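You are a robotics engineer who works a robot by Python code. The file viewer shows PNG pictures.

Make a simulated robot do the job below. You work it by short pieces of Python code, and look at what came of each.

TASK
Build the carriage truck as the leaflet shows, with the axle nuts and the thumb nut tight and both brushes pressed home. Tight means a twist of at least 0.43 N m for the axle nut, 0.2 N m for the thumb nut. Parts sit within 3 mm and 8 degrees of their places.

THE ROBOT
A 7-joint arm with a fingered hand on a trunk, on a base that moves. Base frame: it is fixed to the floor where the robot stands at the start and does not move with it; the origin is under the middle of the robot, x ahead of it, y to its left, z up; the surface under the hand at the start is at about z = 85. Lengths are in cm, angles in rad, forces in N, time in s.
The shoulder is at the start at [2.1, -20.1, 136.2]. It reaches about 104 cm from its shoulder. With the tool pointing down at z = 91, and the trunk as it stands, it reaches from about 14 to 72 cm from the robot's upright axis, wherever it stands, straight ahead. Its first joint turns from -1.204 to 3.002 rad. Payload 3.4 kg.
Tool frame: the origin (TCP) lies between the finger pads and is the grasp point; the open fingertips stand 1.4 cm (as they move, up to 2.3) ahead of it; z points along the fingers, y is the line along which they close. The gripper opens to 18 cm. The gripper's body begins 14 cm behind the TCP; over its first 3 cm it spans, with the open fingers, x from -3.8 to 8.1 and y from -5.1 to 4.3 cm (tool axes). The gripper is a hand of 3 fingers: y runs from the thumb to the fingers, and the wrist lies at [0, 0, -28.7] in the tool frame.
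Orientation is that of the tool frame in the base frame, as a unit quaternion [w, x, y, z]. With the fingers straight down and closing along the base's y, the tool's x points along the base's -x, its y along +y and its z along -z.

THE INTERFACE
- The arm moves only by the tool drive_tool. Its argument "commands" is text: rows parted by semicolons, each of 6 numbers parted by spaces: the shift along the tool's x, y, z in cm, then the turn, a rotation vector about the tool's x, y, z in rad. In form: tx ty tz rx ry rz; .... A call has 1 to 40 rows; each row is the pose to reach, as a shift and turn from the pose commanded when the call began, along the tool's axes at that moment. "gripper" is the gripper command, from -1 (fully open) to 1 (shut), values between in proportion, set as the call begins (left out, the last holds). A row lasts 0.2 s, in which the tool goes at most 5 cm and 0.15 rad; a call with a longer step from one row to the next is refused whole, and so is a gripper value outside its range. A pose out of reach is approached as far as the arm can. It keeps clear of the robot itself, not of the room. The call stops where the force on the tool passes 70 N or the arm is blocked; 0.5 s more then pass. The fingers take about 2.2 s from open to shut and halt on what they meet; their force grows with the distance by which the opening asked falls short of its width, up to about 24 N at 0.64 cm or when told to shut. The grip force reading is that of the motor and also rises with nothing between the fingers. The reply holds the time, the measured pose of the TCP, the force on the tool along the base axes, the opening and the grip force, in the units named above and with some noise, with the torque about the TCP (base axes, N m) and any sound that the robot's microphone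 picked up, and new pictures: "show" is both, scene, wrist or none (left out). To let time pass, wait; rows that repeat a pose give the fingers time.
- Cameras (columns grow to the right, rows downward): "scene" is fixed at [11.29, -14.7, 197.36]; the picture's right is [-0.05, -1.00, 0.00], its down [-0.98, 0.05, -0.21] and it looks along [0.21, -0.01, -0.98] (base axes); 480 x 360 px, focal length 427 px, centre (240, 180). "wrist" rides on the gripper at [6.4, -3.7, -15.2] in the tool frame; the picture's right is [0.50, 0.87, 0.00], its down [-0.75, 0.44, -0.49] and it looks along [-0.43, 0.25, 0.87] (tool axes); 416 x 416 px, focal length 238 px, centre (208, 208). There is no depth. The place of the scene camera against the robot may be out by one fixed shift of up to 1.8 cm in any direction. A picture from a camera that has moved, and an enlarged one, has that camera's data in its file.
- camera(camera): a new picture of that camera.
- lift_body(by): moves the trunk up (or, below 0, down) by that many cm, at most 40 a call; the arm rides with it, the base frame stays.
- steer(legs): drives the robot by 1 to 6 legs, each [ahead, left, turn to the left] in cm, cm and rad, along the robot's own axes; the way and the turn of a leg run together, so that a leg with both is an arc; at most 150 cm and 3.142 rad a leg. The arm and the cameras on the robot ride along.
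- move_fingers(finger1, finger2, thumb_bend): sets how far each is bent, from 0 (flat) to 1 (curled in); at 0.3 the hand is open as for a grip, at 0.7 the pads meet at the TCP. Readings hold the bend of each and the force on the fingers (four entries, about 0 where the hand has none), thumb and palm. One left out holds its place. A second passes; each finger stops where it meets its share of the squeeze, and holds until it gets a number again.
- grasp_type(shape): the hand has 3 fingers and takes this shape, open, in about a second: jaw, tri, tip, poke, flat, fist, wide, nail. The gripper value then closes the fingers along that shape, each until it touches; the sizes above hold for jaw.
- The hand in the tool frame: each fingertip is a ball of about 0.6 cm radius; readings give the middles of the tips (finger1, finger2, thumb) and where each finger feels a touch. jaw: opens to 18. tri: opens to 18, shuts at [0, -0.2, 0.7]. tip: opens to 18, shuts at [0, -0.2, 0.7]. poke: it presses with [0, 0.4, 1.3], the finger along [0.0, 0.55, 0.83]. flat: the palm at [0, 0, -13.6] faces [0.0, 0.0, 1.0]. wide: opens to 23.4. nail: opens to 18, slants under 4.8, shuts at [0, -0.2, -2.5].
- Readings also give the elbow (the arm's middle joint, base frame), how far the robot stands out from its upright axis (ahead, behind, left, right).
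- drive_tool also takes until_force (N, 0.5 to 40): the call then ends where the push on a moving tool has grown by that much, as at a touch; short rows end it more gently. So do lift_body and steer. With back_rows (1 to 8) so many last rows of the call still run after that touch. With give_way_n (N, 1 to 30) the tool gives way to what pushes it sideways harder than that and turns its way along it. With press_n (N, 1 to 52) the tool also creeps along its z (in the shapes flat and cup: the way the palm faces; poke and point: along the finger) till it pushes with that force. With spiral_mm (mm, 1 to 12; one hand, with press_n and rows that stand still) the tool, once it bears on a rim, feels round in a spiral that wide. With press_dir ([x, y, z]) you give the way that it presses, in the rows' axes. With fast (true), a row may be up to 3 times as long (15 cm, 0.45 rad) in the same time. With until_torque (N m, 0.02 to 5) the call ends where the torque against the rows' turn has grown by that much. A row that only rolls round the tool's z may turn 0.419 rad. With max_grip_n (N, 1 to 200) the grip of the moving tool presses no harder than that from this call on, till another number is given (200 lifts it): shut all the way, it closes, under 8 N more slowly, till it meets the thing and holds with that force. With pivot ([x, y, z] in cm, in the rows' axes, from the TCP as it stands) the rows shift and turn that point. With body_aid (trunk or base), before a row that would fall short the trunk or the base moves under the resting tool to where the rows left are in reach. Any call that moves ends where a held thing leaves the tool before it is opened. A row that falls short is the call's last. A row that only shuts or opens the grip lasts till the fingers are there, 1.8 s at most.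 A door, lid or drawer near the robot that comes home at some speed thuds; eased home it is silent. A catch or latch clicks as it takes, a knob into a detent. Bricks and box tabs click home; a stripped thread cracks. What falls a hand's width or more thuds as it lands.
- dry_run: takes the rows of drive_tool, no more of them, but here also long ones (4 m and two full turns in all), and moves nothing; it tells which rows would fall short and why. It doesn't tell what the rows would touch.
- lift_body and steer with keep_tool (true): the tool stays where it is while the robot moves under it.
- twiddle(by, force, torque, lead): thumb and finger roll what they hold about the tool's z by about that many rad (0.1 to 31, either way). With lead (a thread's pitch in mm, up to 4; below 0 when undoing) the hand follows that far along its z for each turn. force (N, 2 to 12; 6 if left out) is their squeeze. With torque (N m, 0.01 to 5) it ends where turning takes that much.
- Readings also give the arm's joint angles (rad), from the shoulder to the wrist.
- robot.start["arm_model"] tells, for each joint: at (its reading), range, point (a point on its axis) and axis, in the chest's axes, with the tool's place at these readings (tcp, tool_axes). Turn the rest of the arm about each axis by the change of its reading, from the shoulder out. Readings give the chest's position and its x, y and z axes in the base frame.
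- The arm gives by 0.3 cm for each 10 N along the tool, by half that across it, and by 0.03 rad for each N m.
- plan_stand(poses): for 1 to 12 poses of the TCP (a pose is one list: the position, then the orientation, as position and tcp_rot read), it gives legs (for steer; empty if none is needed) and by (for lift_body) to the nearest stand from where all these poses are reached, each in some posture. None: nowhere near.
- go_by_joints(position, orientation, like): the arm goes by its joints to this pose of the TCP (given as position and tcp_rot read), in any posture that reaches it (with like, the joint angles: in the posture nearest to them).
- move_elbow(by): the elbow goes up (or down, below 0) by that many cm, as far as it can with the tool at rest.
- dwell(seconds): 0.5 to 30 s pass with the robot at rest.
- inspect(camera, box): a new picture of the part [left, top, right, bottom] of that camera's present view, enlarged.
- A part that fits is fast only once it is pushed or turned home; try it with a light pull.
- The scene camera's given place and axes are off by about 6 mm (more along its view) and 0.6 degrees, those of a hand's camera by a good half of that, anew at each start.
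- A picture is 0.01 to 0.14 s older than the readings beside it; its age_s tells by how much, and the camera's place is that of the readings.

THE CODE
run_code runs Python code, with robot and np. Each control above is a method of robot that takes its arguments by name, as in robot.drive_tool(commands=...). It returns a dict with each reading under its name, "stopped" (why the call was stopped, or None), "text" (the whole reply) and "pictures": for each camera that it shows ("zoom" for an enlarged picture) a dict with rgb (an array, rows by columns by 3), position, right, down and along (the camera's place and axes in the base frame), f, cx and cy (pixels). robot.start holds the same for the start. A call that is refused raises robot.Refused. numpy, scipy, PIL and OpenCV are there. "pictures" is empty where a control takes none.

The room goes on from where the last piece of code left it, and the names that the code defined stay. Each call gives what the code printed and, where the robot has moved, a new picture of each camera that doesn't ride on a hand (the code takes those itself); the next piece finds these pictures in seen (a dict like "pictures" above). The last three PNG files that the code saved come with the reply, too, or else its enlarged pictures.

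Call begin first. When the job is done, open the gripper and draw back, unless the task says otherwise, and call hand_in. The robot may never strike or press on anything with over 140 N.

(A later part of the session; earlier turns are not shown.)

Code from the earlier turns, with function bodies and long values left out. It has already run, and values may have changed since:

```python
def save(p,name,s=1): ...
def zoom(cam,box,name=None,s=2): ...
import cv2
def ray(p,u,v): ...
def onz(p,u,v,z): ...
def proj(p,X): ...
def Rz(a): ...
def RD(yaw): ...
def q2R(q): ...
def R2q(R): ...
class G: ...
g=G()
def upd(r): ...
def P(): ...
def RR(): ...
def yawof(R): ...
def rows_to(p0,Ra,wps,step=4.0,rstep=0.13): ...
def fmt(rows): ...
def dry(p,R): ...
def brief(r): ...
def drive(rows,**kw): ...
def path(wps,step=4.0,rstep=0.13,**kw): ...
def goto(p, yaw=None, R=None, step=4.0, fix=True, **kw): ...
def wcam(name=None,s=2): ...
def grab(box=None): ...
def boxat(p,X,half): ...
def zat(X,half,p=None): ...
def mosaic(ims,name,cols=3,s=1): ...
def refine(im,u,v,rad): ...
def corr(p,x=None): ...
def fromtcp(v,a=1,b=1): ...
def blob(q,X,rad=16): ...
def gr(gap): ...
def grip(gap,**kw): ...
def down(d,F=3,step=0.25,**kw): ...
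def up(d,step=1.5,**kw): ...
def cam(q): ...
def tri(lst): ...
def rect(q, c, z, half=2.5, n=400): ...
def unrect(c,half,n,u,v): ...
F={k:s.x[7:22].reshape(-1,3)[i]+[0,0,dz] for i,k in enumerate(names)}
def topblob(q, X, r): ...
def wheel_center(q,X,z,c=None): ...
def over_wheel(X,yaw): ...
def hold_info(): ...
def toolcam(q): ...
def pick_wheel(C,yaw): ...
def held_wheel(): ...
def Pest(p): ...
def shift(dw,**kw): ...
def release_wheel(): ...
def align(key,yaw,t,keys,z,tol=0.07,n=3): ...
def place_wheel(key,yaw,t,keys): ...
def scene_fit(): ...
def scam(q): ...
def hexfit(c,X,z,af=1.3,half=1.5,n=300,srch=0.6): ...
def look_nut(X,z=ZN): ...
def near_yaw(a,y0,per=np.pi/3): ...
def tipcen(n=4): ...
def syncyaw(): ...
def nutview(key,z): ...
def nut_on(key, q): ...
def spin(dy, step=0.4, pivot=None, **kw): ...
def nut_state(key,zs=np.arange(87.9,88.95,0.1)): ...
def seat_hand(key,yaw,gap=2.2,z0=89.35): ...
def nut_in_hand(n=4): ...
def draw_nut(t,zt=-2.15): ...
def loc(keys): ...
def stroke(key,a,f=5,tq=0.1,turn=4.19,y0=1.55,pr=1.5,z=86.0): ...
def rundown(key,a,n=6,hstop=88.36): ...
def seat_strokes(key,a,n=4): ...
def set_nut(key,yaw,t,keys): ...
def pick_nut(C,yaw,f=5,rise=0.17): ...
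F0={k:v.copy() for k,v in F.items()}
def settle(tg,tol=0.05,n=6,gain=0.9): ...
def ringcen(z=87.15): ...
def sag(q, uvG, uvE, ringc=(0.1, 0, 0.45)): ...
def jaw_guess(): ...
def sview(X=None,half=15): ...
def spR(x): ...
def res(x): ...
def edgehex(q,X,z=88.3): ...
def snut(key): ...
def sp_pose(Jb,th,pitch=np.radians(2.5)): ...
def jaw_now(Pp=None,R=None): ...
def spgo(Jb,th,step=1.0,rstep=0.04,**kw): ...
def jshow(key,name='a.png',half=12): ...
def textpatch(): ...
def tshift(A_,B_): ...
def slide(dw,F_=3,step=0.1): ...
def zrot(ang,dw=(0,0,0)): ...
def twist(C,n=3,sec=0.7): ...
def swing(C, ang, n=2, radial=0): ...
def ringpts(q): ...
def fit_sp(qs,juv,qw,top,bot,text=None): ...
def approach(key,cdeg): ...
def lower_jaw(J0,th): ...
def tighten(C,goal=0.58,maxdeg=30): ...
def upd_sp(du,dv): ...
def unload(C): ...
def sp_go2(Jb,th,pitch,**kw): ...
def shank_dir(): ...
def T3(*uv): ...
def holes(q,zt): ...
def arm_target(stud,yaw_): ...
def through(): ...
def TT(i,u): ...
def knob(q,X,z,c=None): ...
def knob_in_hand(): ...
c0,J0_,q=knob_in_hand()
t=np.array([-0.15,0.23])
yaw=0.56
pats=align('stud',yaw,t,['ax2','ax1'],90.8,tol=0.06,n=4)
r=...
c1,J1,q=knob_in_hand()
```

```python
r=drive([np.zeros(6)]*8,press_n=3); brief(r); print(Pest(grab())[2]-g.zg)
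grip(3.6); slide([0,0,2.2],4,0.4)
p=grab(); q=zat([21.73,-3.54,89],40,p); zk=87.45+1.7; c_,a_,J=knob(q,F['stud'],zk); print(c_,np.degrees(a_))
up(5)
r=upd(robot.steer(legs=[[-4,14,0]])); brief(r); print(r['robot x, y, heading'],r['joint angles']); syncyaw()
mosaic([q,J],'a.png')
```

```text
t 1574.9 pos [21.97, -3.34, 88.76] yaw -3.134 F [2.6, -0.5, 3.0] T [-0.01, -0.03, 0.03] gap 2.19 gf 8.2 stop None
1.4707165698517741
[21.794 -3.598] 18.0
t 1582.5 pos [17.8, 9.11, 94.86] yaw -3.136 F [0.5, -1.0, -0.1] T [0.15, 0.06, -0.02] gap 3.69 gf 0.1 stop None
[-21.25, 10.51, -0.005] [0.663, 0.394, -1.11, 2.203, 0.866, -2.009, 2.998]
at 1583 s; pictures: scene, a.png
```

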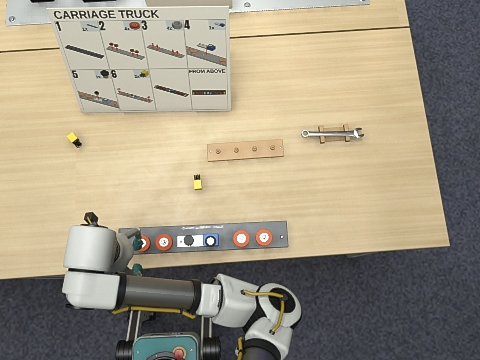

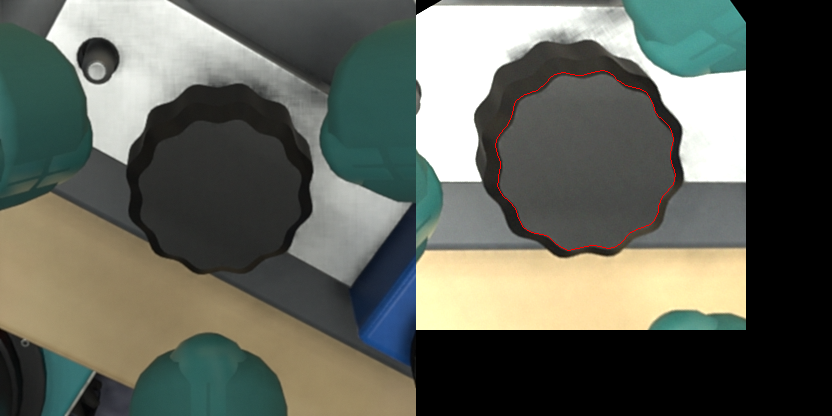

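```python
KC=np.array([21.735,-3.55]); g.kz=1.55
def knob_look():
    p=grab(); q=zat([KC[0],KC[1],88.8],40,p); zk=87.45+g.kz; c,a,J=knob(q,KC,zk); cp=cam(q)['position']
    dh=(KC-cp[:2]); tanv=np.linalg.norm(dh)/(cp[2]-zk); dh/=np.linalg.norm(dh); h=g.kz+((c-KC)@dh)/tanv
    return c,a,h,J,Pest(p)
def kstroke(a,turn=3.9,f=8,tq=0.12,y0=1.45,pr=0,step=0.3):
    yaw=near_yaw(a+np.pi/12,y0,np.pi/6); z=87.38+g.kz
    if abs(yaw-g.yaw)>0.3:
        dd=yaw-g.yaw
        for k in range(2): spin(dd/2)
    goto([KC[0],KC[1],z+0.6],yaw,gripper=gr(3.6)); settle([KC[0],KC[1],z],tol=0.07,n=3)
    r=drive([np.zeros(6)],gripper=1,max_grip_n=f); y1=g.yaw
    tc_,rad=tipcen(1); kw={'press_n':pr} if pr else {}
    for k in range(2):
        r=spin(-turn/2,step=step,until_torque=tq,pivot=[tc_[0],tc_[1],0],**kw); st=r['stopped']
        print('  turned %.2f'%(y1-g.yaw),r['position'],r['wrist_force'],r['wrist_torque'],r['finger_gap'],r['finger forces'],st)
        if st: break
    return y1-g.yaw,st
goto([22,0,95],0); goto([KC[0],KC[1],94],1.45); goto([KC[0],KC[1],90.3],1.45)
c,a,h,J,pe=knob_look(); print(c,np.degrees(a),h)
dturn,st=kstroke(a,pr=2)
grip(3.6); up(0.8); c,a2,h,J2,pe=knob_look(); print(c,np.degrees(a2),h,'expected',np.degrees(a-dturn)%30); a=a2; mosaic([J,J2],'a.png')
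```

```text
OFF 1.1260994627474077 0.008485230463100164 time: 1589.6
position: [21.96, 1.12, 95.11]
tcp_rot: [0.0, 0.003, 1.0, -0.003]
wrist_force: [0.4, -0.3, 0.0]
wrist_torque: [0.0, -0.01, -0.03]
finger_gap: 3.69
finger_force: 0.1
shape: tip
bend: [0.62, 0.62, 0.62]
finger forces: [0.0, 0.0, 0.1, 0.0, 0.0, 0.0]
fingertips: [[2.11, 1.21, 0.76], [-2.13, 1.27, 0.74], [-0.04, -2.35, 0.69]]
joint angles: [1.206, 0.716, -1.595, 2.204, 1.187, -1.534, -0.07]
elbow: [9.45, -32.63, 126.84]
joints allow a turn about the tool's z of: [3.316, -2.967]
trunk travel left (down, up): [-48.8, 5.4]
robot x, y, heading: [-21.25, 10.48, -0.007]
stands out: [50.2, 28
[21.782 -3.436] 16.5 1.7461348392199911
settled [21.669 -3.532 88.784] 2
  turned 1.95 [21.84, -3.44, 88.81] [-1.0, -2.0, 1.9] [-0.03, -0.02, 0.07] 2.56 [6.7, 6.0, 0.0, 0.1, 8.1, 0.1] None
  turned 3.90 [21.8, -3.51, 88.87] [-2.7, -0.8, 1.7] [0.01, 0.02, 0.02] 2.65 [5.9, 7.5, 0.0, 0.0, 7.1, 0.0] None
[21.755 -3.583] 9.0 1.6094765219306977 expected 3.0539595105874184
at 1609 s; pictures: scene, a.png
```

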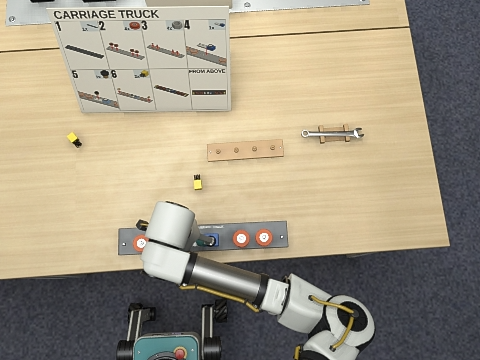

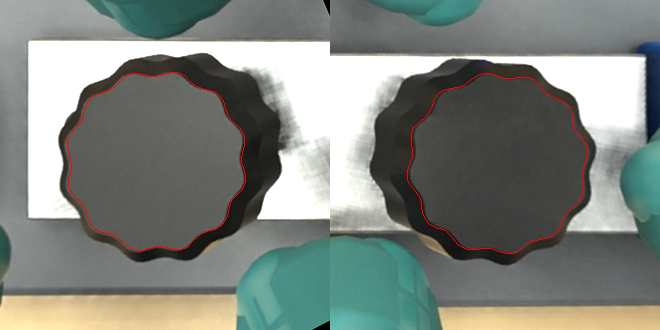

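```python
for i in range(8):
    dturn,st=kstroke(a,pr=1.5)
    if st: break
    grip(3.6); up(0.8); c,a2,h,J2,pe=knob_look(); print(i,c,np.degrees(a2),'h %.2f'%h,'expected %.1f'%(np.degrees(a-dturn)%30)); a=a2; g.kz=max(1.28,g.kz-0.05)
hold_info(); mosaic([wcam()],'a.png')
```

```text
settled [21.761 -3.484 88.994] 1
  turned 1.95 [21.76, -3.5, 88.9] [0.2, 0.0, 0.7] [0.02, 0.0, 0.02] 2.72 [6.5, 6.8, 0.0, 0.1, 6.5, 0.0] None
  turned 3.91 [21.79, -3.57, 88.95] [-0.6, -0.8, 0.0] [-0.05, -0.02, -0.02] 2.66 [6.8, 6.7, 0.0, 0.0, 5.8, 0.0] None
0 [21.768 -3.664] 3.0 h 1.76 expected 25.2
settled [21.751 -3.384 88.938] 2
  turned 1.96 [21.77, -3.68, 88.73] [0.6, 1.1, 2.8] [0.0, 0.0, 0.03] 2.39 [7.8, 7.7, 0.1, 0.1, 6.8, 0.0] None
  turned 3.91 [21.5, -3.47, 88.74] [3.5, -0.1, 1.8] [0.02, -0.02, 0.03] 2.41 [8.4, 6.4, 0.1, 0.0, 7.0, 0.0] None
1 [21.782 -3.557] 27.0 h 1.47 expected 19.1
settled [21.749 -3.493 88.846] 1
  turned 1.95 [21.81, -3.54, 88.74] [-0.7, -0.6, 2.2] [-0.01, 0.0, 0.03] 2.38 [7.4, 7.1, 0.1, 0.1, 8.4, 0.0] None
  turned 3.90 [21.69, -3.55, 88.59] [0.4, 0.0, 2.7] [0.03, -0.01, 0.0] 2.14 [8.1, 6.8, 0.1, 0.1, 8.3, 0.1] None
2 [21.742 -3.543] 22.5 h 1.43 expected 13.4
settled [21.736 -3.597 88.703] 2
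  turned 1.95 [21.74, -3.41, 88.63] [0.2, -1.1, 3.1] [-0.02, 0.02, 0.05] 2.49 [5.0, 5.6, 0.0, 0.1, 6.7, 0.0] None
  turned 3.90 [21.83, -3.44, 88.72] [0.1, -0.3, 1.7] [-0.02, -0.01, 0.04] 2.54 [7.2, 7.5, 0.1, 0.0, 6.9, 0.1] None
3 [21.742 -3.57 ] 13.5 h 1.44 expected 9.2
settled [21.739 -3.638 88.795] 1
  turned 1.95 [21.79, -3.63, 88.71] [-2.8, 0.5, 1.5] [-0.03, 0.01, 0.02] 2.42 [7.4, 6.3, 0.0, 0.0, 8.5, 0.1] None
  turned 3.90 [21.88, -3.64, 88.76] [-0.2, 3.0, 1.2] [0.05, -0.01, 0.02] 2.37 [6.9, 6.1, 0.1, 0.1, 9.4, 0.0] None
4 [21.768 -3.624] 6.0 h 1.49 expected 29.8
settled [21.797 -3.548 88.588] 2
  turned 1.95 [21.78, -3.57, 88.62] [2.2, -1.2, 1.0] [-0.02, -0.05, 0.03] 2.33 [6.6, 7.7, 0.1, 0.1, 6.7, 0.0] None
  turned 3.86 [21.8, -3.32, 88.58] [2.6, 0.6, 0.4] [-0.02, -0.02, 0.15] 2.39 [7.2, 10.0, 0.0, 0.1, 6.5, 0.0] stopped in row 7: the torque grew by the amount asked; the commanded pose is now the measured one
gap 2.39 gf 8.3 ff [7.2, 10.0, 0.0, 0.1, 6.5, 0.0] tips [[1.39, 0.66, 0.59], [-1.55, 1.26, 0.68], [0.02, -1.64, 0.63]] touch [[1.03, 0.65, 0.57], [-1.3, 1.04, 0.76], [-0.08, -1.23, 0.61]]
at 1697 s; pictures: scene, a.png
```

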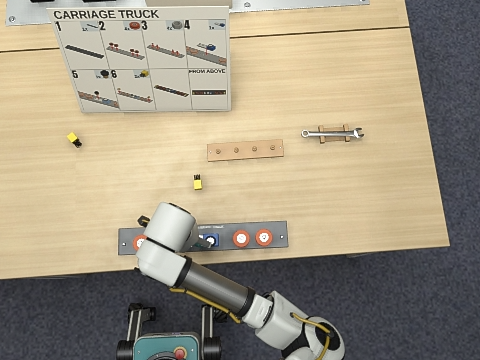

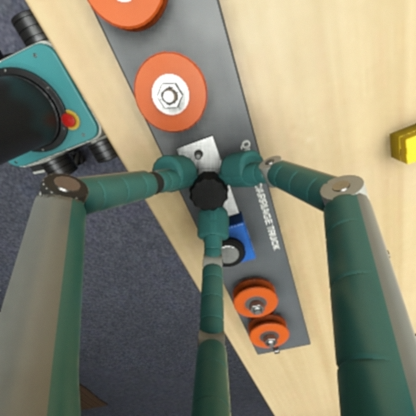

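```python
grip(3.6); up(0.8); g.kz=1.28; c,a,h,J,pe=knob_look(); print(c,np.degrees(a),h)
yaw=near_yaw(a+np.pi/12,0.6,np.pi/6); dd=yaw-g.yaw
for k in range(2): spin(dd/2)
goto([KC[0],KC[1],89.3],yaw); c,a0,h,J,pe=knob_look(); print(c,np.degrees(a0),h)
settle([KC[0],KC[1],88.62],tol=0.06,n=4)
r=drive([np.zeros(6)],gripper=1,max_grip_n=8); r=drive([np.zeros(6)]*5,gripper=1,max_grip_n=20); hold_info()
tc_,rad=tipcen(2); KC3=np.r_[KC,88]
print(twist(KC3,4,0.5))
def kang():
    q=zat([KC[0],KC[1],88.7],40); c,a,J=knob(q,KC,88.75); return np.degrees(a)
for i in range(10):
    r=spin(-0.08,pivot=[tc_[0],tc_[1],0]); M,rad,Fm,Tm=twist(KC3,4,0.5); print(i,'M %.3f'%M,Fm,Tm,g.last['finger_gap'],g.last['finger forces'],kang())
    if M>0.29: break
hold_info(); mosaic([zat([KC[0],KC[1],88.7],45)],'a.png')
```

```text
[21.822 -3.53 ] 25.499999999999996 1.1777177588324632
[21.795 -3.517] 25.499999999999996 1.3890759124164207
settled [21.679 -3.586 88.712] 3
gap 2.6 gf 19.9 ff [18.0, 16.7, 0.0, 0.0, 20.0, 0.0] tips [[1.42, 0.85, 0.74], [-1.17, 0.8, 0.53], [0.02, -1.81, 0.57]] touch [[1.22, 0.76, 0.63], [-0.94, 0.65, 0.65], [0.07, -1.55, 0.58]]
(np.float64(0.06146825000000002), np.float64(1.9899812837195634), array([0.665, 2.015, 0.058]), array([ 0.   , -0.002,  0.062]))
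0 M 0.047 [-1.237  1.975  0.237] [0.035 0.017 0.048] 2.61 [16.9, 19.8, 0.0, 0.1, 20.8, 0.0] 25.499999999999996
1 M 0.055 [ 1.167 -0.29   0.083] [0.025 0.013 0.058] 2.63 [20.5, 18.1, 0.0, 0.0, 18.1, 0.1] 25.499999999999996
2 M 0.083 [ 1.435 -2.685  0.11 ] [-0.005  0.007  0.09 ] 2.61 [20.6, 17.6, 0.1, 0.0, 16.9, 0.0] 25.499999999999996
3 M 0.181 [ 0.775 -2.56  -0.02 ] [-0.015 -0.003  0.185] 2.47 [20.1, 19.1, 0.0, 0.1, 16.6, 0.1] 22.5
4 M 0.190 [ 0.547 -3.01   0.025] [-0.018  0.015  0.195] 2.53 [20.3, 18.0, 0.0, 0.1, 16.9, 0.1] 19.5
5 M 0.206 [ 0.618 -2.518  0.07 ] [-0.02  -0.015  0.21 ] 2.54 [20.6, 18.0, 0.1, 0.0, 17.7, 0.0] 18.0
6 M 0.226 [ 0.138 -2.64   0.05 ] [-0.01   0.013  0.23 ] 2.52 [20.3, 18.3, 0.0, 0.0, 18.0, 0.0] 12.0
7 M 0.226 [ 0.185 -2.728  0.015] [-0.045  0.005  0.23 ] 2.54 [20.3, 18.3, 0.0, 0.1, 18.2, 0.1] 9.0
8 M 0.260 [ 0.207 -1.515  0.062] [-0.013  0.005  0.263] 2.54 [20.7, 18.7, 0.0, 0.1, 17.5, 0.0] 4.5
9 M -0.010 [  2.533 -10.115  -0.137] [-0.013 -0.025  0.025] 1.03 [0.0, 0.1, 0.0, 0.2, 27.0, 0.0] 9.0
gap 1.03 gf 19.7 ff [0.0, 0.1, 0.0, 0.2, 27.0, 0.0] tips [[-1.69, 0.25, -0.31], [-0.4, -0.98, 0.12], [-0.03, -1.01, 0.5]] touch [None, None, [-0.05, -0.88, 0.45]]
at 1743 s; pictures: scene, a.png
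```

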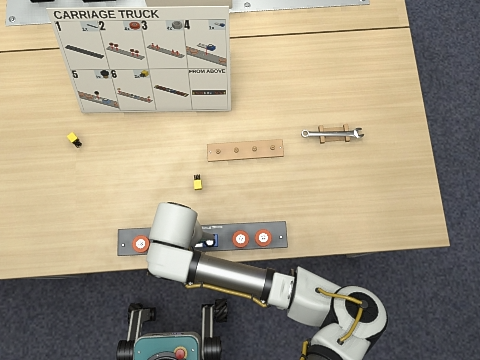

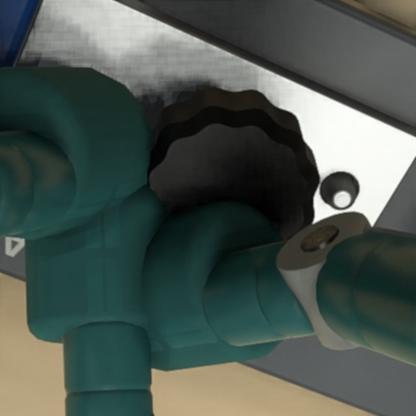

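```python
r=grip(4.2); brief(r); r=slide([0,0,2],5,0.4); brief(r); syncyaw()
goto([KC[0],KC[1],90.5],g.yaw); c,a,h,J,pe=knob_look(); print(c,np.degrees(a),h)
p=grab(); q=zat([KC[0],KC[1],88],70,p)
up(6); goto([28,25,100],0.3)
for k in('ax1','ax2','ax3','ax4'):
    C_,a_,J_=snut(k); print(k,C_,np.degrees(a_))
mosaic([J,q],'a.png'); zoom('scene',[110,180,300,280],'b.png')
```

```text
t 1745.6 pos [23.01, -4.39, 89.07] yaw -0.104 F [11.2, -3.9, 7.2] T [0.08, 0.12, -0.03] gap 4.34 gf 0.0 stop None
t 1746.7 pos [22.62, -4.05, 89.31] yaw -0.102 F [0.3, 0.6, 0.7] T [-0.02, -0.02, -0.01] gap 5.11 gf 0.1 stop stopped in row 3: the force on the tool changed by as much as was asked; the commanded pose now lies on the row's line, as far along as the tool got
[21.14  -2.955] 18.0 0.5997753899333204
ax1 [21.304  9.172 88.3  ] 5.0
ax2 [21.313  2.58  88.3  ] 35.0
ax3 [ 21.644 -17.346  88.3  ] 7.0
ax4 [ 22.176 -22.444  88.3  ] 7.0
at 1754 s; pictures: scene, a.png, b.png
```

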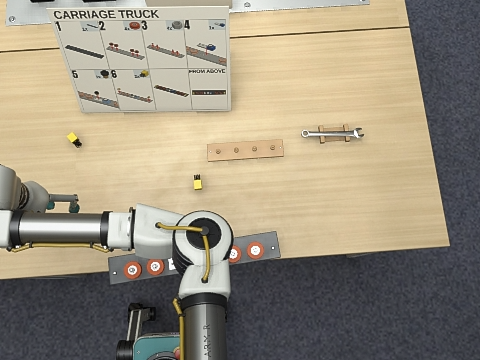

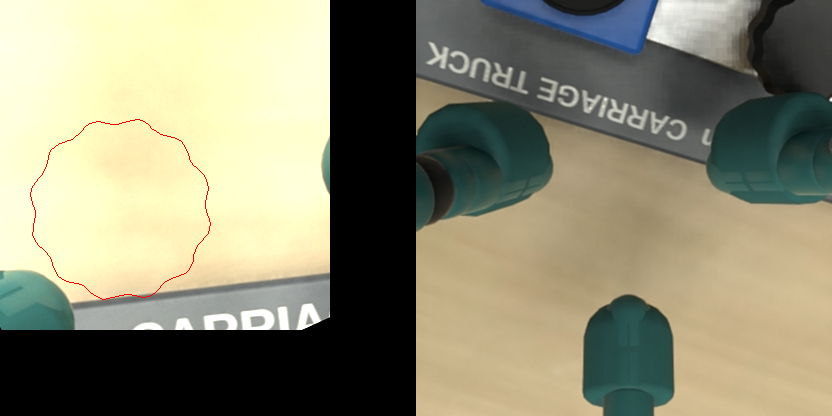

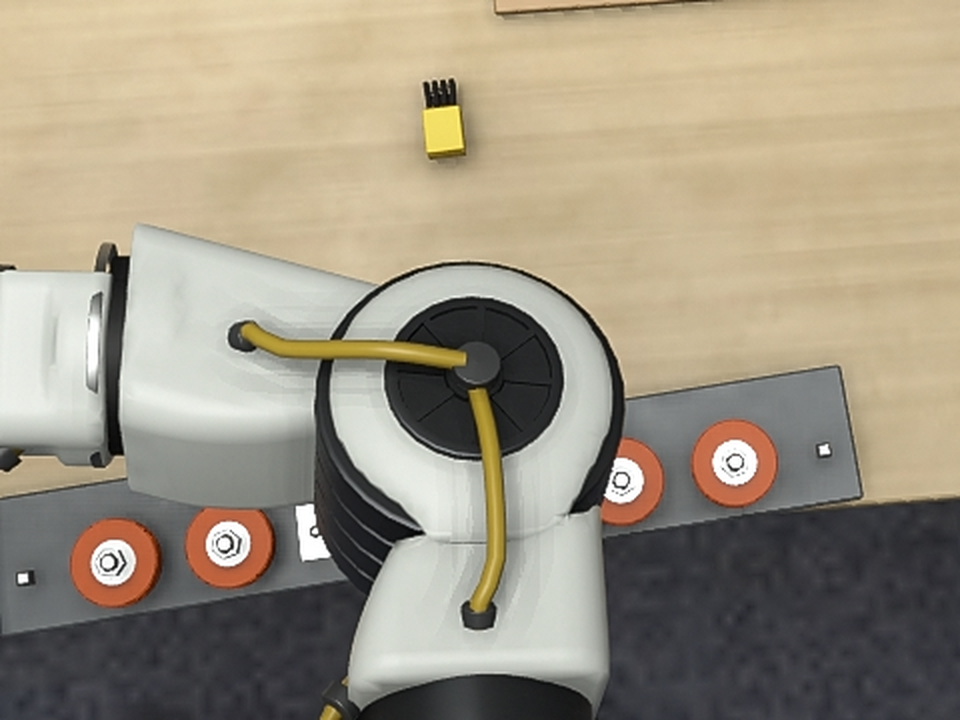

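```python
goto([35,10,104],0.3); goto([42,-20,104],0.3)
zs=zoom('scene',[95,190,295,310],'a.png')
```

```text
at 1759 s; pictures: scene, a.png
```

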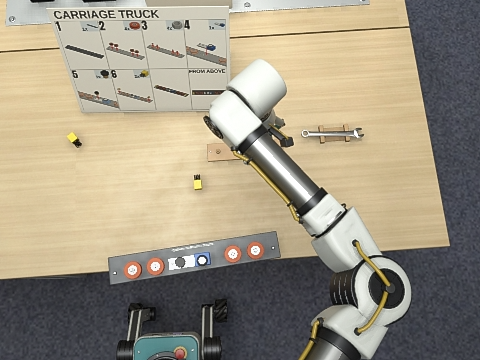

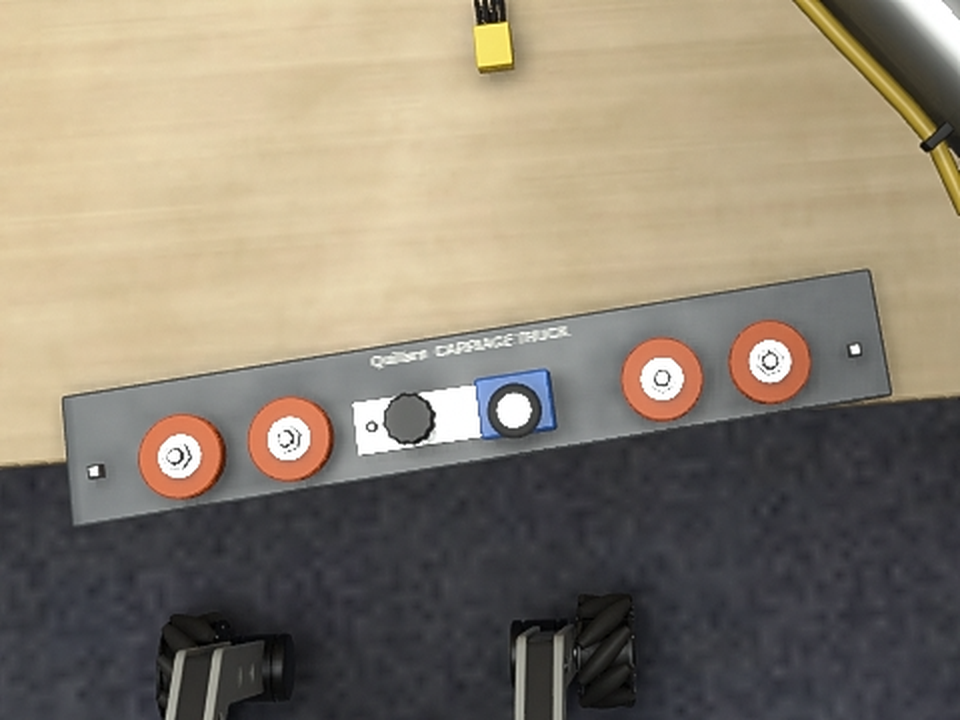

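```python
import inspect as _i
r=robot.camera(camera='scene'); q=r['pictures']['scene']
from PIL import Image
Image.fromarray(q['rgb']).resize((1440,1080),Image.LANCZOS).save('sc.png')
print(r['text'])
```

```text
taken
at 1759 s; pictures: sc.png
```

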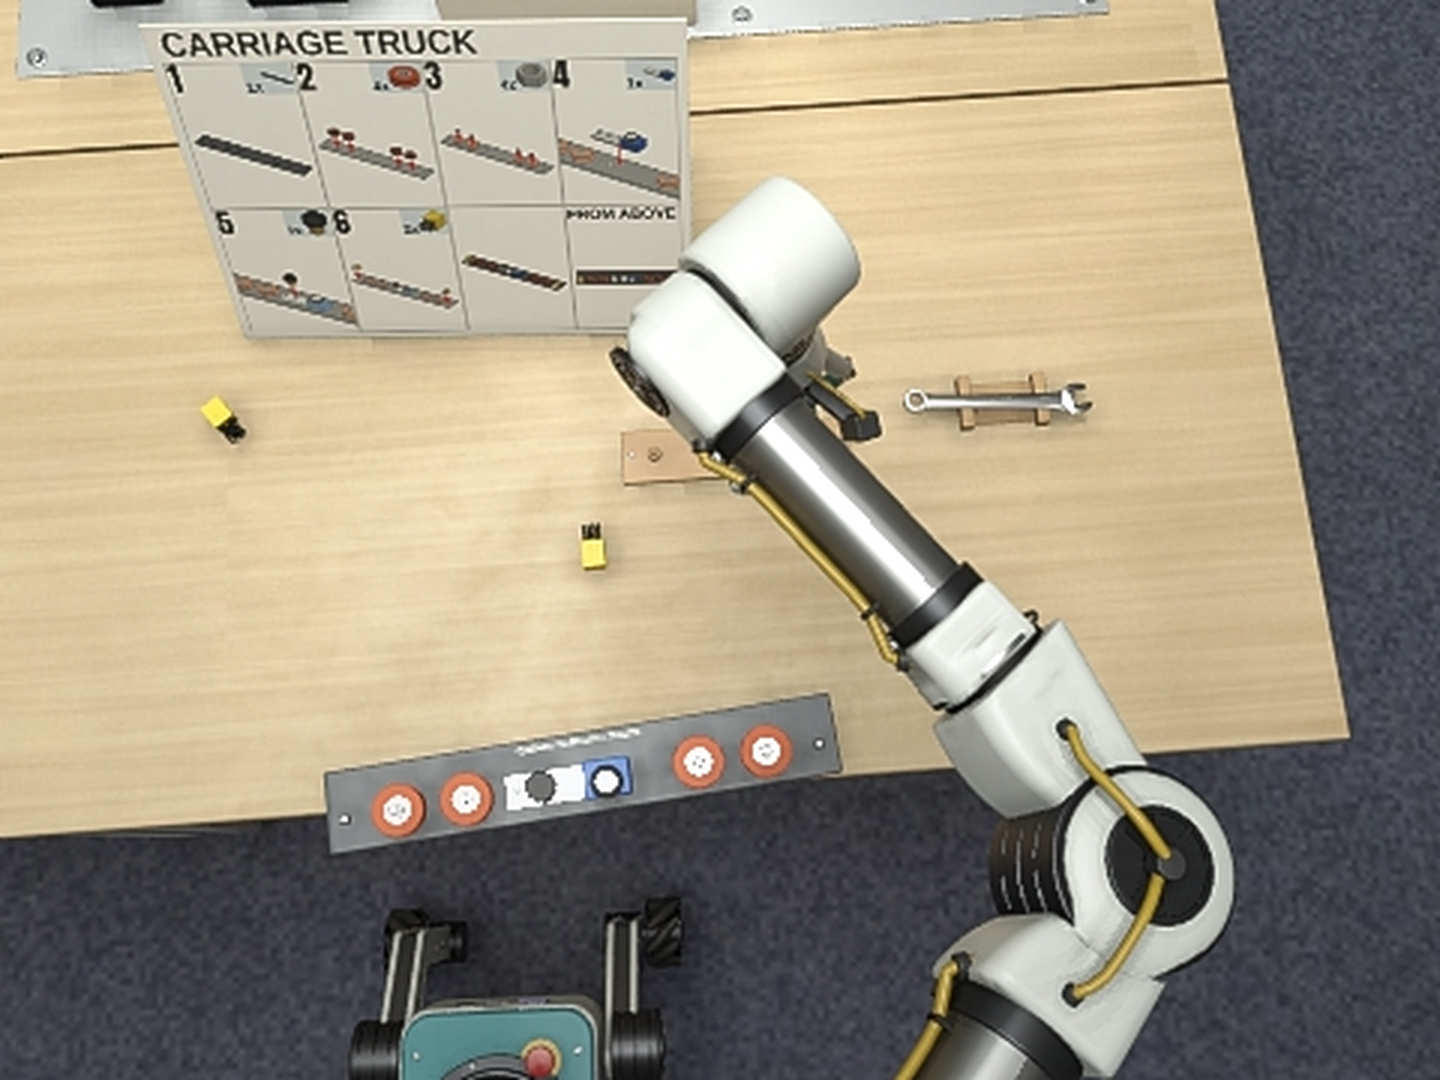

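```python
zs=zoom('scene',[95,190,295,310],'zs.png',2)
print(zs['rgb'].shape)
c=scam(zs)
pts={'pegL':(95,470,86.87),'ax1':(177,456,88.66),'ax2':(287,438,88.66),'knob':(409,419,88.6),'ax3':(662,378,88.66),'ax4':(770,360,88.66),'pegR':(854,350,86.87),'c1':(62,397,85.7),'c2':(73,525,85.7),'c3':(891,394,85.7),'c4':(869,269,85.7)}
for k,(u,v,z) in pts.items(): print(k,onz(c,u/2,v/2,z).round(2))
c0=scam(q)
for u,v in [(0,838),(320,820),(850,772),(1349,737)]: print(onz(c0,u/3,v/3,84.85).round(2))
r=upd(robot.dwell(seconds=0.5)); print(r['text'])
```

```text
(360, 480, 3)
pegL [14.48 15.52 86.87]
ax1 [14.99 10.77 88.66]
ax2 [15.68  5.04 88.66]
knob [16.4  -1.35 88.6 ]
ax3 [ 17.98 -14.71  88.66]
ax4 [ 18.68 -20.45  88.66]
pegR [ 19.14 -25.09  86.87]
c1 [18.44 17.71 85.7 ]
c2 [11.69 16.95 85.7 ]
c3 [ 16.78 -27.06  85.7 ]
c4 [ 23.58 -26.27  85.7 ]
[14.12 45.54 84.85]
[14.51 18.18 84.85]
[ 16.72 -27.85  84.85]
[ 17.96 -72.03  84.85]
time: 1759.5
position: [42.21, -20.04, 103.79]
tcp_rot: [0.004, -0.146, 0.989, 0.0]
wrist_force: [-0.5, 0.1, 0.0]
mean force: [0.35, 0.37, 0.05]
wrist_torque: [-0.02, 0.06, -0.02]
finger_gap: 4.14
finger_force: 0.1
shape: tip
bend: [0.61, 0.61, 0.61]
finger forces: [0.0, 0.0, 0.0, 0.0, 0.0, 0.1]
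fingertips: [[2.51, 1.44, 0.64], [-2.41, 1.4, 0.69], [0.07, -2.71, 0.85]]
joint angles: [1.258, 0.799, -1.243, 1.564, 1.344, -1.662, -1.152]
elbow: [8.3, -35.26, 130.26]
trunk travel left (down, up): [-48.9, 5.3]
robot x, y, heading: [-21.25, 10.55, -0.007]
stands out: [69.3, 28.5, 26.3, 54.3]
chest position: [-20.9, 9.67, 138.14]
chest axes: [[1.0, -0.0044, -0.0049], [0.0044, 1.0, 0.0047], [0.0049, -0.0048, 1.0]]
at 1760 s; pictures: scene, zs.png
```

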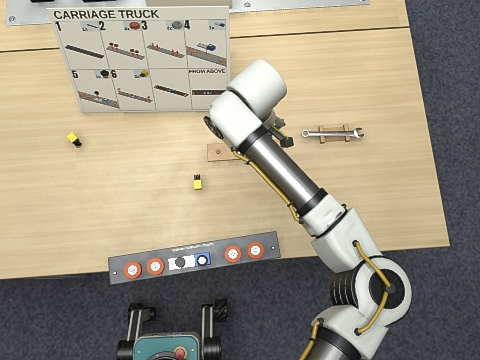

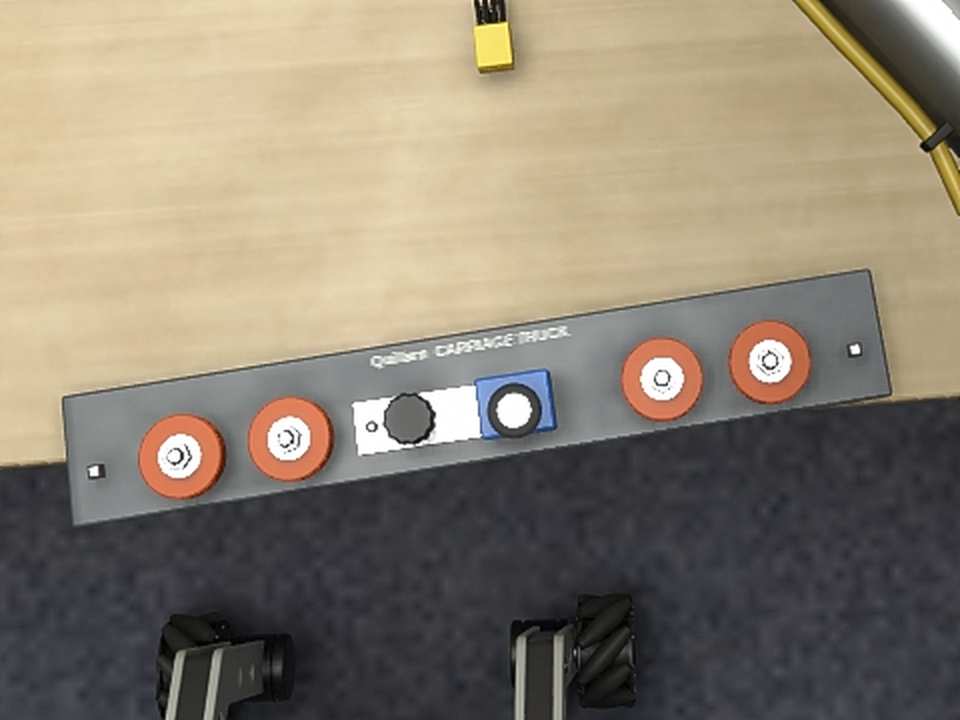

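```python
r=grip(11); r=upd(robot.dwell(seconds=0.5)); print(r['fingertips'], r['finger_gap'])
yw=np.pi/2+0.113
print(dry([16,-4.7,98],RD(yw)))
```

```text
[[5.31, 3.13, 0.75], [-5.31, 2.94, 0.69], [0.01, -6.18, 0.76]] 11.12
every row is in reach
fingertips at the last pose, as now bent (base frame): [[13.4, -10.3, 97.3], [12.3, 0.2, 97.4], [22.0, -4.0, 97.2]]
at 1761 s; pictures: scene
```

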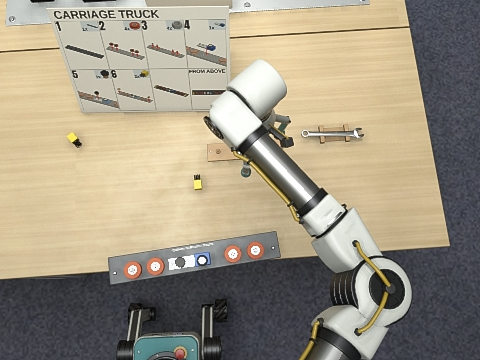

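```python
r=grip(12.5); r=upd(robot.dwell(seconds=0.5)); print(r['fingertips'], r['finger_gap'])
r=goto([32,-19,97],yw); brief(r)
r=goto([32,-19,87.3],yw); brief(r)
r=down(1.6,F=2,step=0.1); brief(r); print(r['text'])
p=grab(); print('Pest',Pest(p))
r=up(1.0); 
r=goto([32,-19,97],yw)
```

```text
[[5.87, 3.32, 0.85], [-5.89, 3.38, 0.69], [0.04, -6.75, 0.74]] 12.59
t 1765.6 pos [31.98, -19.04, 97.02] yaw 1.684 F [-0.2, 0.3, 0.8] T [0.03, -0.01, -0.03] gap 12.59 gf 0.1 stop None
t 1767.2 pos [31.99, -19.09, 87.25] yaw 1.684 F [0.2, 0.6, -0.5] T [-0.02, 0.0, -0.01] gap 12.59 gf 0.1 stop None
t 1770.0 pos [31.94, -19.07, 86.39] yaw 1.684 F [0.5, -0.4, 0.9] T [-0.03, 0.01, -0.02] gap 12.59 gf 0.2 stop stopped in row 11: the force on the tool changed by as much as was asked; the commanded pose now lies on the row's line, as far along as the tool got
time: 1770.0
position: [31.94, -19.07, 86.39]
tcp_rot: [0.0, 0.746, -0.666, 0.0]
wrist_force: [0.5, -0.4, 0.9]
wrist_torque: [-0.03, 0.01, -0.02]
finger_gap: 12.59
finger_force: 0.2
shape: tip
bend: [0.42, 0.42, 0.42]
finger forces: [0.5, 0.5, 0.0, 0.1, 0.0, 0.0]
fingertips: [[5.98, 3.42, 0.62], [-5.89, 3.38, 0.69], [0.04, -6.75, 0.74]]
touch: [[6.24, 3.51, 1.41], [-6.18, 3.52, 1.4], -]
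joint angles: [1.002, 0.922, -1.429, 1.777, 1.162, -1.339, -2.379]
elbow: [2.2, -38.45, 125.01]
joints allow a turn about the tool's z of: [6.283, -0.524]
trunk travel left (down, up): [-49.1, 5.2]
robot x, y, heading: [-21.25, 10.55, -0.007]
stands out: [62.5, 28.6, 26.3, 57.1]
chest position: [-20.98, 9.63, 138.43]
chest axes: [[1.0, -0.0044, -0.004], [0.0045, 1.0, 0.0048], [0.004, -0.0048, 1.0]]
stopped in row 11: the force on the tool changed by as much as was asked; the commanded pose now lies on the row's line, as far along as the tool got
Pest [ 31.947 -19.038  86.365]
at 1774 s; pictures: scene
```

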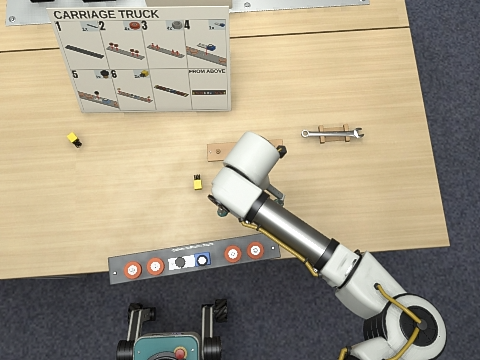

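```python
r=goto([15.9,-4.9,97],yw); brief(r)
r=goto([15.9,-4.9,90.5],yw); brief(r)
p=grab(); c=cam(p)
T=np.array(g.last['fingertips']); W=(RR()@T.T).T+P(); print(W.round(2))
im=rect(c,[17,-4.9,0],85.75,half=12,n=900).copy()
def tp(X,cn=(17,-4.9),half=12,n=900): return (int((cn[1]+half-X[1])/(2*half)*n),int((cn[0]+half-X[0])/(2*half)*n))
for w in W: cv2.circle(im,tp(w),int(0.72/24*900),(0,255,0),2)
save(im,'a.png'); save(p,'w.png',2)
```

```text
t 1776.8 pos [15.95, -5.11, 96.94] yaw 1.681 F [-1.4, -0.8, 0.2] T [0.01, 0.0, 0.0] gap 12.63 gf 0.0 stop None
t 1778.4 pos [15.86, -4.9, 90.42] yaw 1.690 F [-0.6, 0.1, 0.1] T [0.0, -0.01, -0.01] gap 12.63 gf 0.1 stop None
[[ 13.2  -11.2   89.6 ]
 [ 11.67   0.59  89.81]
 [ 22.57  -4.12  89.66]]
at 1779 s; pictures: scene, a.png, w.png
```

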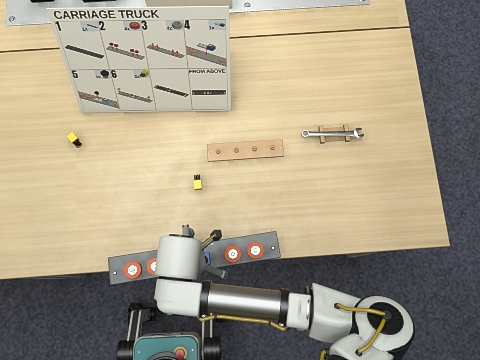

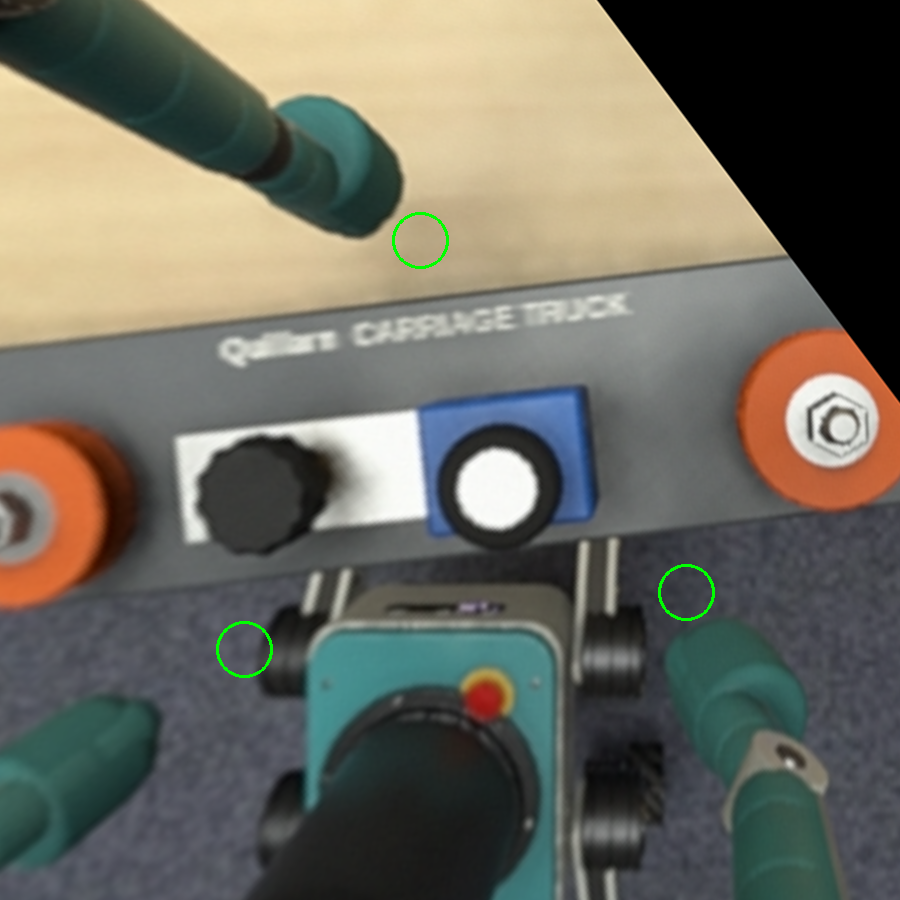

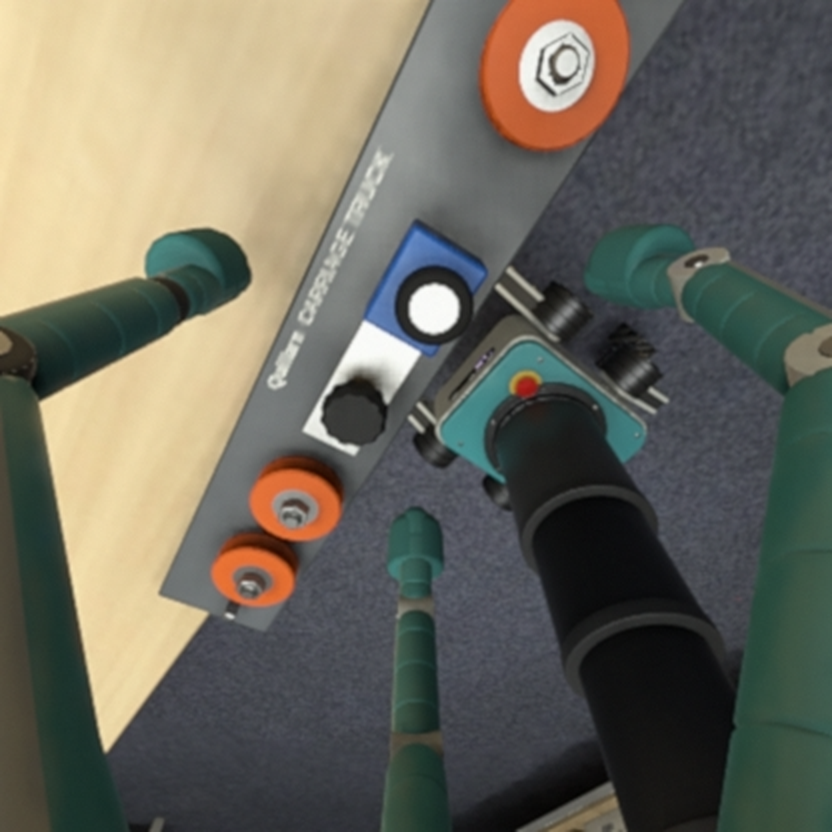

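```python
r=down(3.2,F=2,step=0.3); brief(r)
r=down(1.4,F=1.5,step=0.1); brief(r); print(r['finger_forces'] if 'finger_forces' in r else r.keys(), r.get('touch'))
p=grab(); print(Pest(p))
```

```text
t 1781.5 pos [16.03, -5.07, 87.32] yaw 1.691 F [-0.6, -0.1, -0.1] T [0.05, -0.02, 0.0] gap 12.63 gf 0.1 stop None
t 1784.3 pos [16.09, -4.93, 86.28] yaw 1.691 F [-0.7, -0.9, 0.5] T [-0.01, 0.01, 0.02] gap 12.43 gf 0.0 stop stopped in row 12: the force on the tool changed by as much as was asked; the commanded pose now lies on the row's line, as far along as the tool got
dict_keys(['stopped', 'text', 'time', 'position', 'tcp_rot', 'wrist_force', 'wrist_torque', 'finger_gap', 'finger_force', 'shape', 'bend', 'finger forces', 'fingertips', 'joint angles', 'elbow', "joints allow a turn about the tool's z of", 'trunk travel left (down, up)', 'robot x, y, heading', 'stands out', 'chest position', 'chest axes', 'stopped in row 12', 'pictures']) None
[15.878 -5.114 86.379]
at 1785 s; pictures: scene
```

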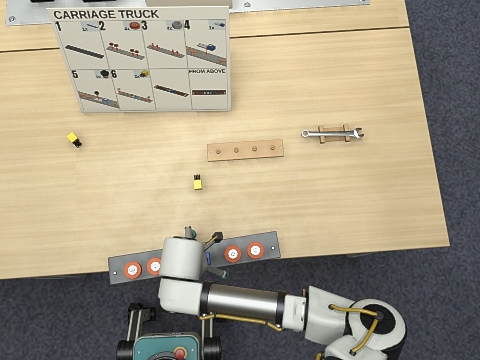

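```python
r=shift([0,0,0.05]); 
nrm=np.array([np.cos(0.113),np.sin(0.113),0])
r=slide(nrm*1.6,F_=3,step=0.1); brief(r); print(r['finger forces'],r.get('touch'))
p=grab(); print(Pest(p)); print(g.last['text'][:600]); save(p,'w.png',2)
```

```text
t 1789.3 pos [17.16, -4.83, 86.4] yaw 1.690 F [-3.2, 1.1, -0.1] T [0.01, 0.02, -0.08] gap 12.33 gf 0.1 stop stopped in row 16: the force on the tool changed by as much as was asked; the commanded pose now lies on the row's line, as far along as the tool got
[2.1, 1.4, 0.1, 0.0, 0.0, 0.0] [[5.99, 3.0, 0.68], [-5.97, 3.03, 0.63], None]
[17.092 -4.815 86.377]
time: 1789.8
position: [17.09, -4.77, 86.42]
tcp_rot: [0.0, 0.748, -0.664, -0.003]
wrist_force: [-3.8, 0.0, 0.5]
mean force: [-3.64, -0.75, -0.28]
wrist_torque: [0.03, 0.02, -0.06]
finger_gap: 12.46
finger_force: 0.1
shape: tip
bend: [0.42, 0.42, 0.43]
finger forces: [2.2, 1.6, 0.0, 0.0, 0.0, 0.0]
fingertips: [[5.95, 3.32, 0.85], [-5.91, 3.37, 0.78], [0.03, -6.92, 0.65]]
touch: [[6.01, 3.02, 0.73], [-5.92, 2.86, 0.8], -]
joint angles: [0.876, 0.871, -1.531, 2.225, 0.916, -1.459, -1.881]
elbow: [1.53, -37.26, 121.39]
trunk travel left (down, up): [-49.2, 5.0]
robot x, y, heading: [-21.25, 10.55
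at 1790 s; pictures: scene, w.png
```

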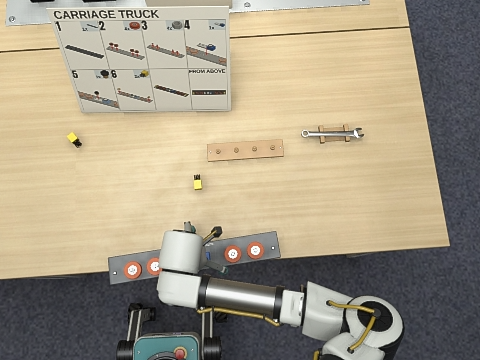

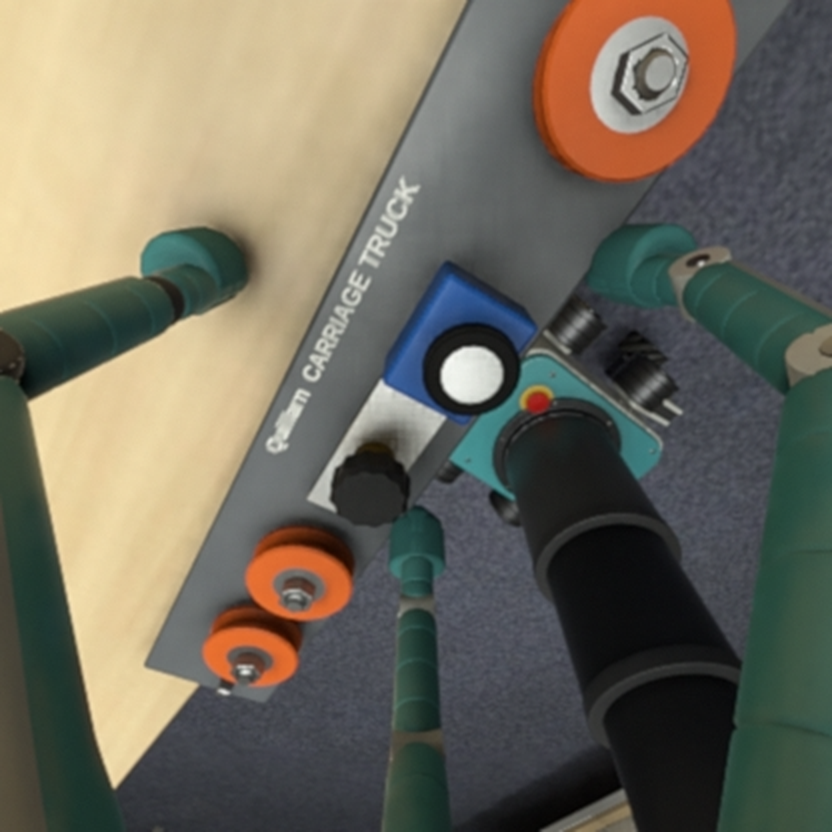

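```python
for i in range(3):
    r=slide(np.array([0.5,0,0.0]),F_=14,step=0.1); brief(r); print(r['finger forces'],r.get('touch'))
    if r['stopped'] or r['wrist_force'][2]>4: break
p=grab(); print(Pest(p)); print(g.last['text'][:450]); save(p,'w.png',2)
```

```text
t 1791.5 pos [17.33, -4.91, 86.21] yaw 1.690 F [-10.6, -1.0, 3.0] T [0.04, -0.22, -0.01] gap 12.58 gf 0.0 stop None
[5.1, 3.9, 0.0, 0.0, 3.8, 0.0] [[5.96, 3.21, 0.72], [-5.98, 3.19, 0.65], [0.11, -7.24, 1.4]]
t 1793.1 pos [18.02, -4.97, 86.43] yaw 1.690 F [-7.7, -0.3, 3.2] T [-0.02, -0.07, -0.07] gap 12.74 gf 0.2 stop None
[4.0, 3.8, 0.0, 0.0, 1.9, 0.1] [[6.0, 2.7, 0.81], [-5.95, 2.85, 0.81], [0.09, -7.3, 1.32]]
t 1794.8 pos [18.38, -4.83, 86.43] yaw 1.691 F [-9.9, -1.2, 1.6] T [0.04, -0.15, 0.07] gap 12.7 gf 0.0 stop None
[4.4, 5.2, 0.1, 0.0, 2.2, 0.1] [[5.9, 3.08, 0.74], [-6.05, 3.2, 0.7], [0.09, -7.21, 1.39]]
[18.368 -4.864 86.409]
time: 1795.3
position: [18.35, -4.83, 86.42]
tcp_rot: [0.0, 0.748, -0.663, -0.002]
wrist_force: [-10.7, -1.4, 1.5]
mean force: [-10.32, -1.1, 0.55]
wrist_torque: [0.04, -0.12, 0.03]
finger_gap: 12.65
finger_force: 0.1
shape: tip
bend: [0.42, 0.42, 0.42]
finger forces: [4.3, 5.8, 0.1, 0.0, 1.5, 0.1]
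fingertips: [[5.93, 3.56, 0.72], [-5.98, 3.69, 0.71], [0.06, -6.89, 0.75]]
touch: [[5.84, 3.2, 0.65], [-5.95, 3.21, 0.73], [0.12, -7.26, 1.43]]
joint
at 1795 s; pictures: scene, w.png
```

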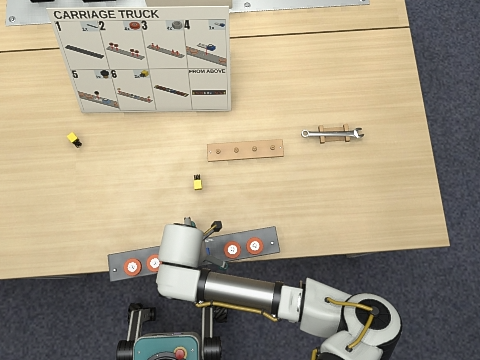

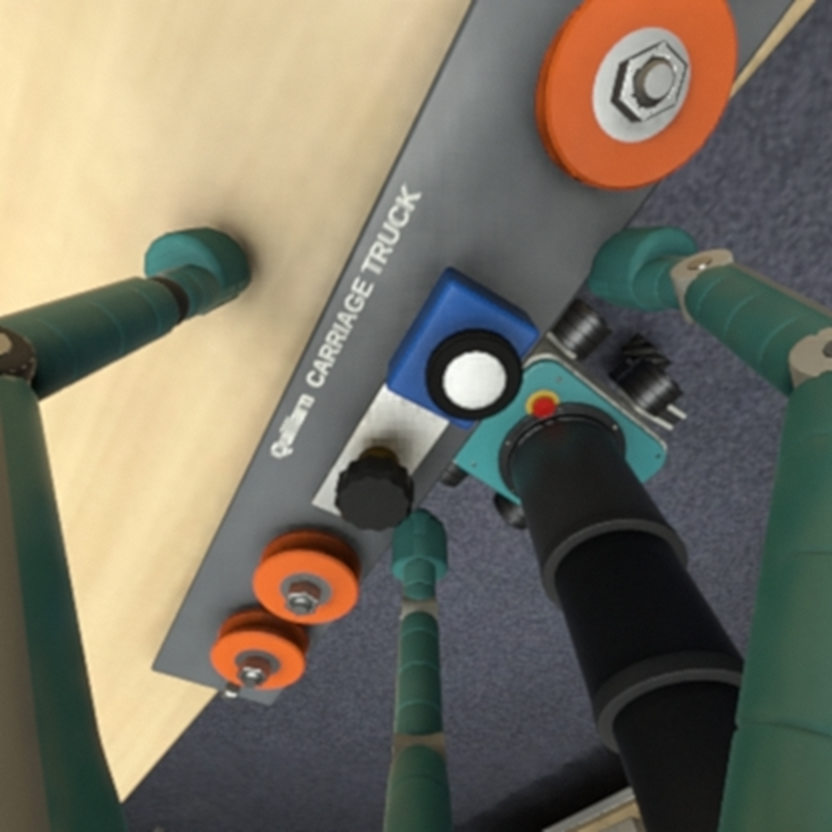

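```python
def push(dw,dyaw,n=8,F_=14):
    R0=RR(); v=R0.T@np.array(dw,float); w=R0.T@np.array([0,0,dyaw])
    return drive([np.r_[v*(i+1)/n,w*(i+1)/n] for i in range(n)],until_force=F_)
r=push([0.8,-0.3,0.08],-0.02); brief(r); print(r['finger forces'],r.get('touch'))
for i in range(2):
    if r['stopped'] or r['wrist_force'][2]>6: break
    r=push([0.8,-0.45,0.0],-0.025); brief(r); print(r['finger forces'],r.get('touch'))
p=grab(); print(Pest(p)); print(g.last['text'][:450]); save(p,'w.png',2)
```

```text
t 1797.5 pos [19.19, -5.12, 86.34] yaw 1.673 F [-9.4, 2.9, 0.3] T [-0.13, 0.06, 0.15] gap 12.28 gf 0.3 stop None
[3.0, 5.9, 0.1, 0.0, 0.1, 0.0] [[5.97, 2.98, 0.99], [-6.02, 3.02, 0.74], None]
t 1799.9 pos [19.94, -5.81, 86.49] yaw 1.657 F [-11.6, -3.6, 1.2] T [0.02, 0.1, 0.4] gap 12.69 gf 0.0 stop None
[2.6, 7.9, 0.0, 0.1, 0.0, 0.0] [[6.02, 3.24, 0.68], [-5.98, 3.55, 0.82], None]
t 1802.2 pos [20.84, -6.07, 86.45] yaw 1.633 F [-8.3, 2.2, -0.7] T [-0.01, 0.05, 0.39] gap 12.38 gf 0.0 stop None
[0.0, 7.7, 0.0, 0.1, 0.1, 0.0] [None, [-6.23, 3.11, 0.74], None]
[20.807 -5.986 86.424]
time: 1802.8
position: [20.82, -6.03, 86.47]
tcp_rot: [0.003, 0.729, -0.685, -0.004]
wrist_force: [-8.2, 2.4, -0.9]
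mean force: [-8.34, 2.02, -0.4]
wrist_torque: [-0.02, 0.05, 0.39]
finger_gap: 12.37
finger_force: 0.0
shape: tip
bend: [0.42, 0.42, 0.43]
finger forces: [0.0, 8.2, 0.0, 0.0, 0.0, 0.0]
fingertips: [[5.93, 3.4, 0.76], [-6.11, 3.42, 0.67], [0.02, -6.81, 0.73]]
touch: [-, [-6.08, 3.05, 0.66], -]
joint angles: [0.908, 0.852, -1.494, 2.12
at 1803 s; pictures: scene, w.png
```

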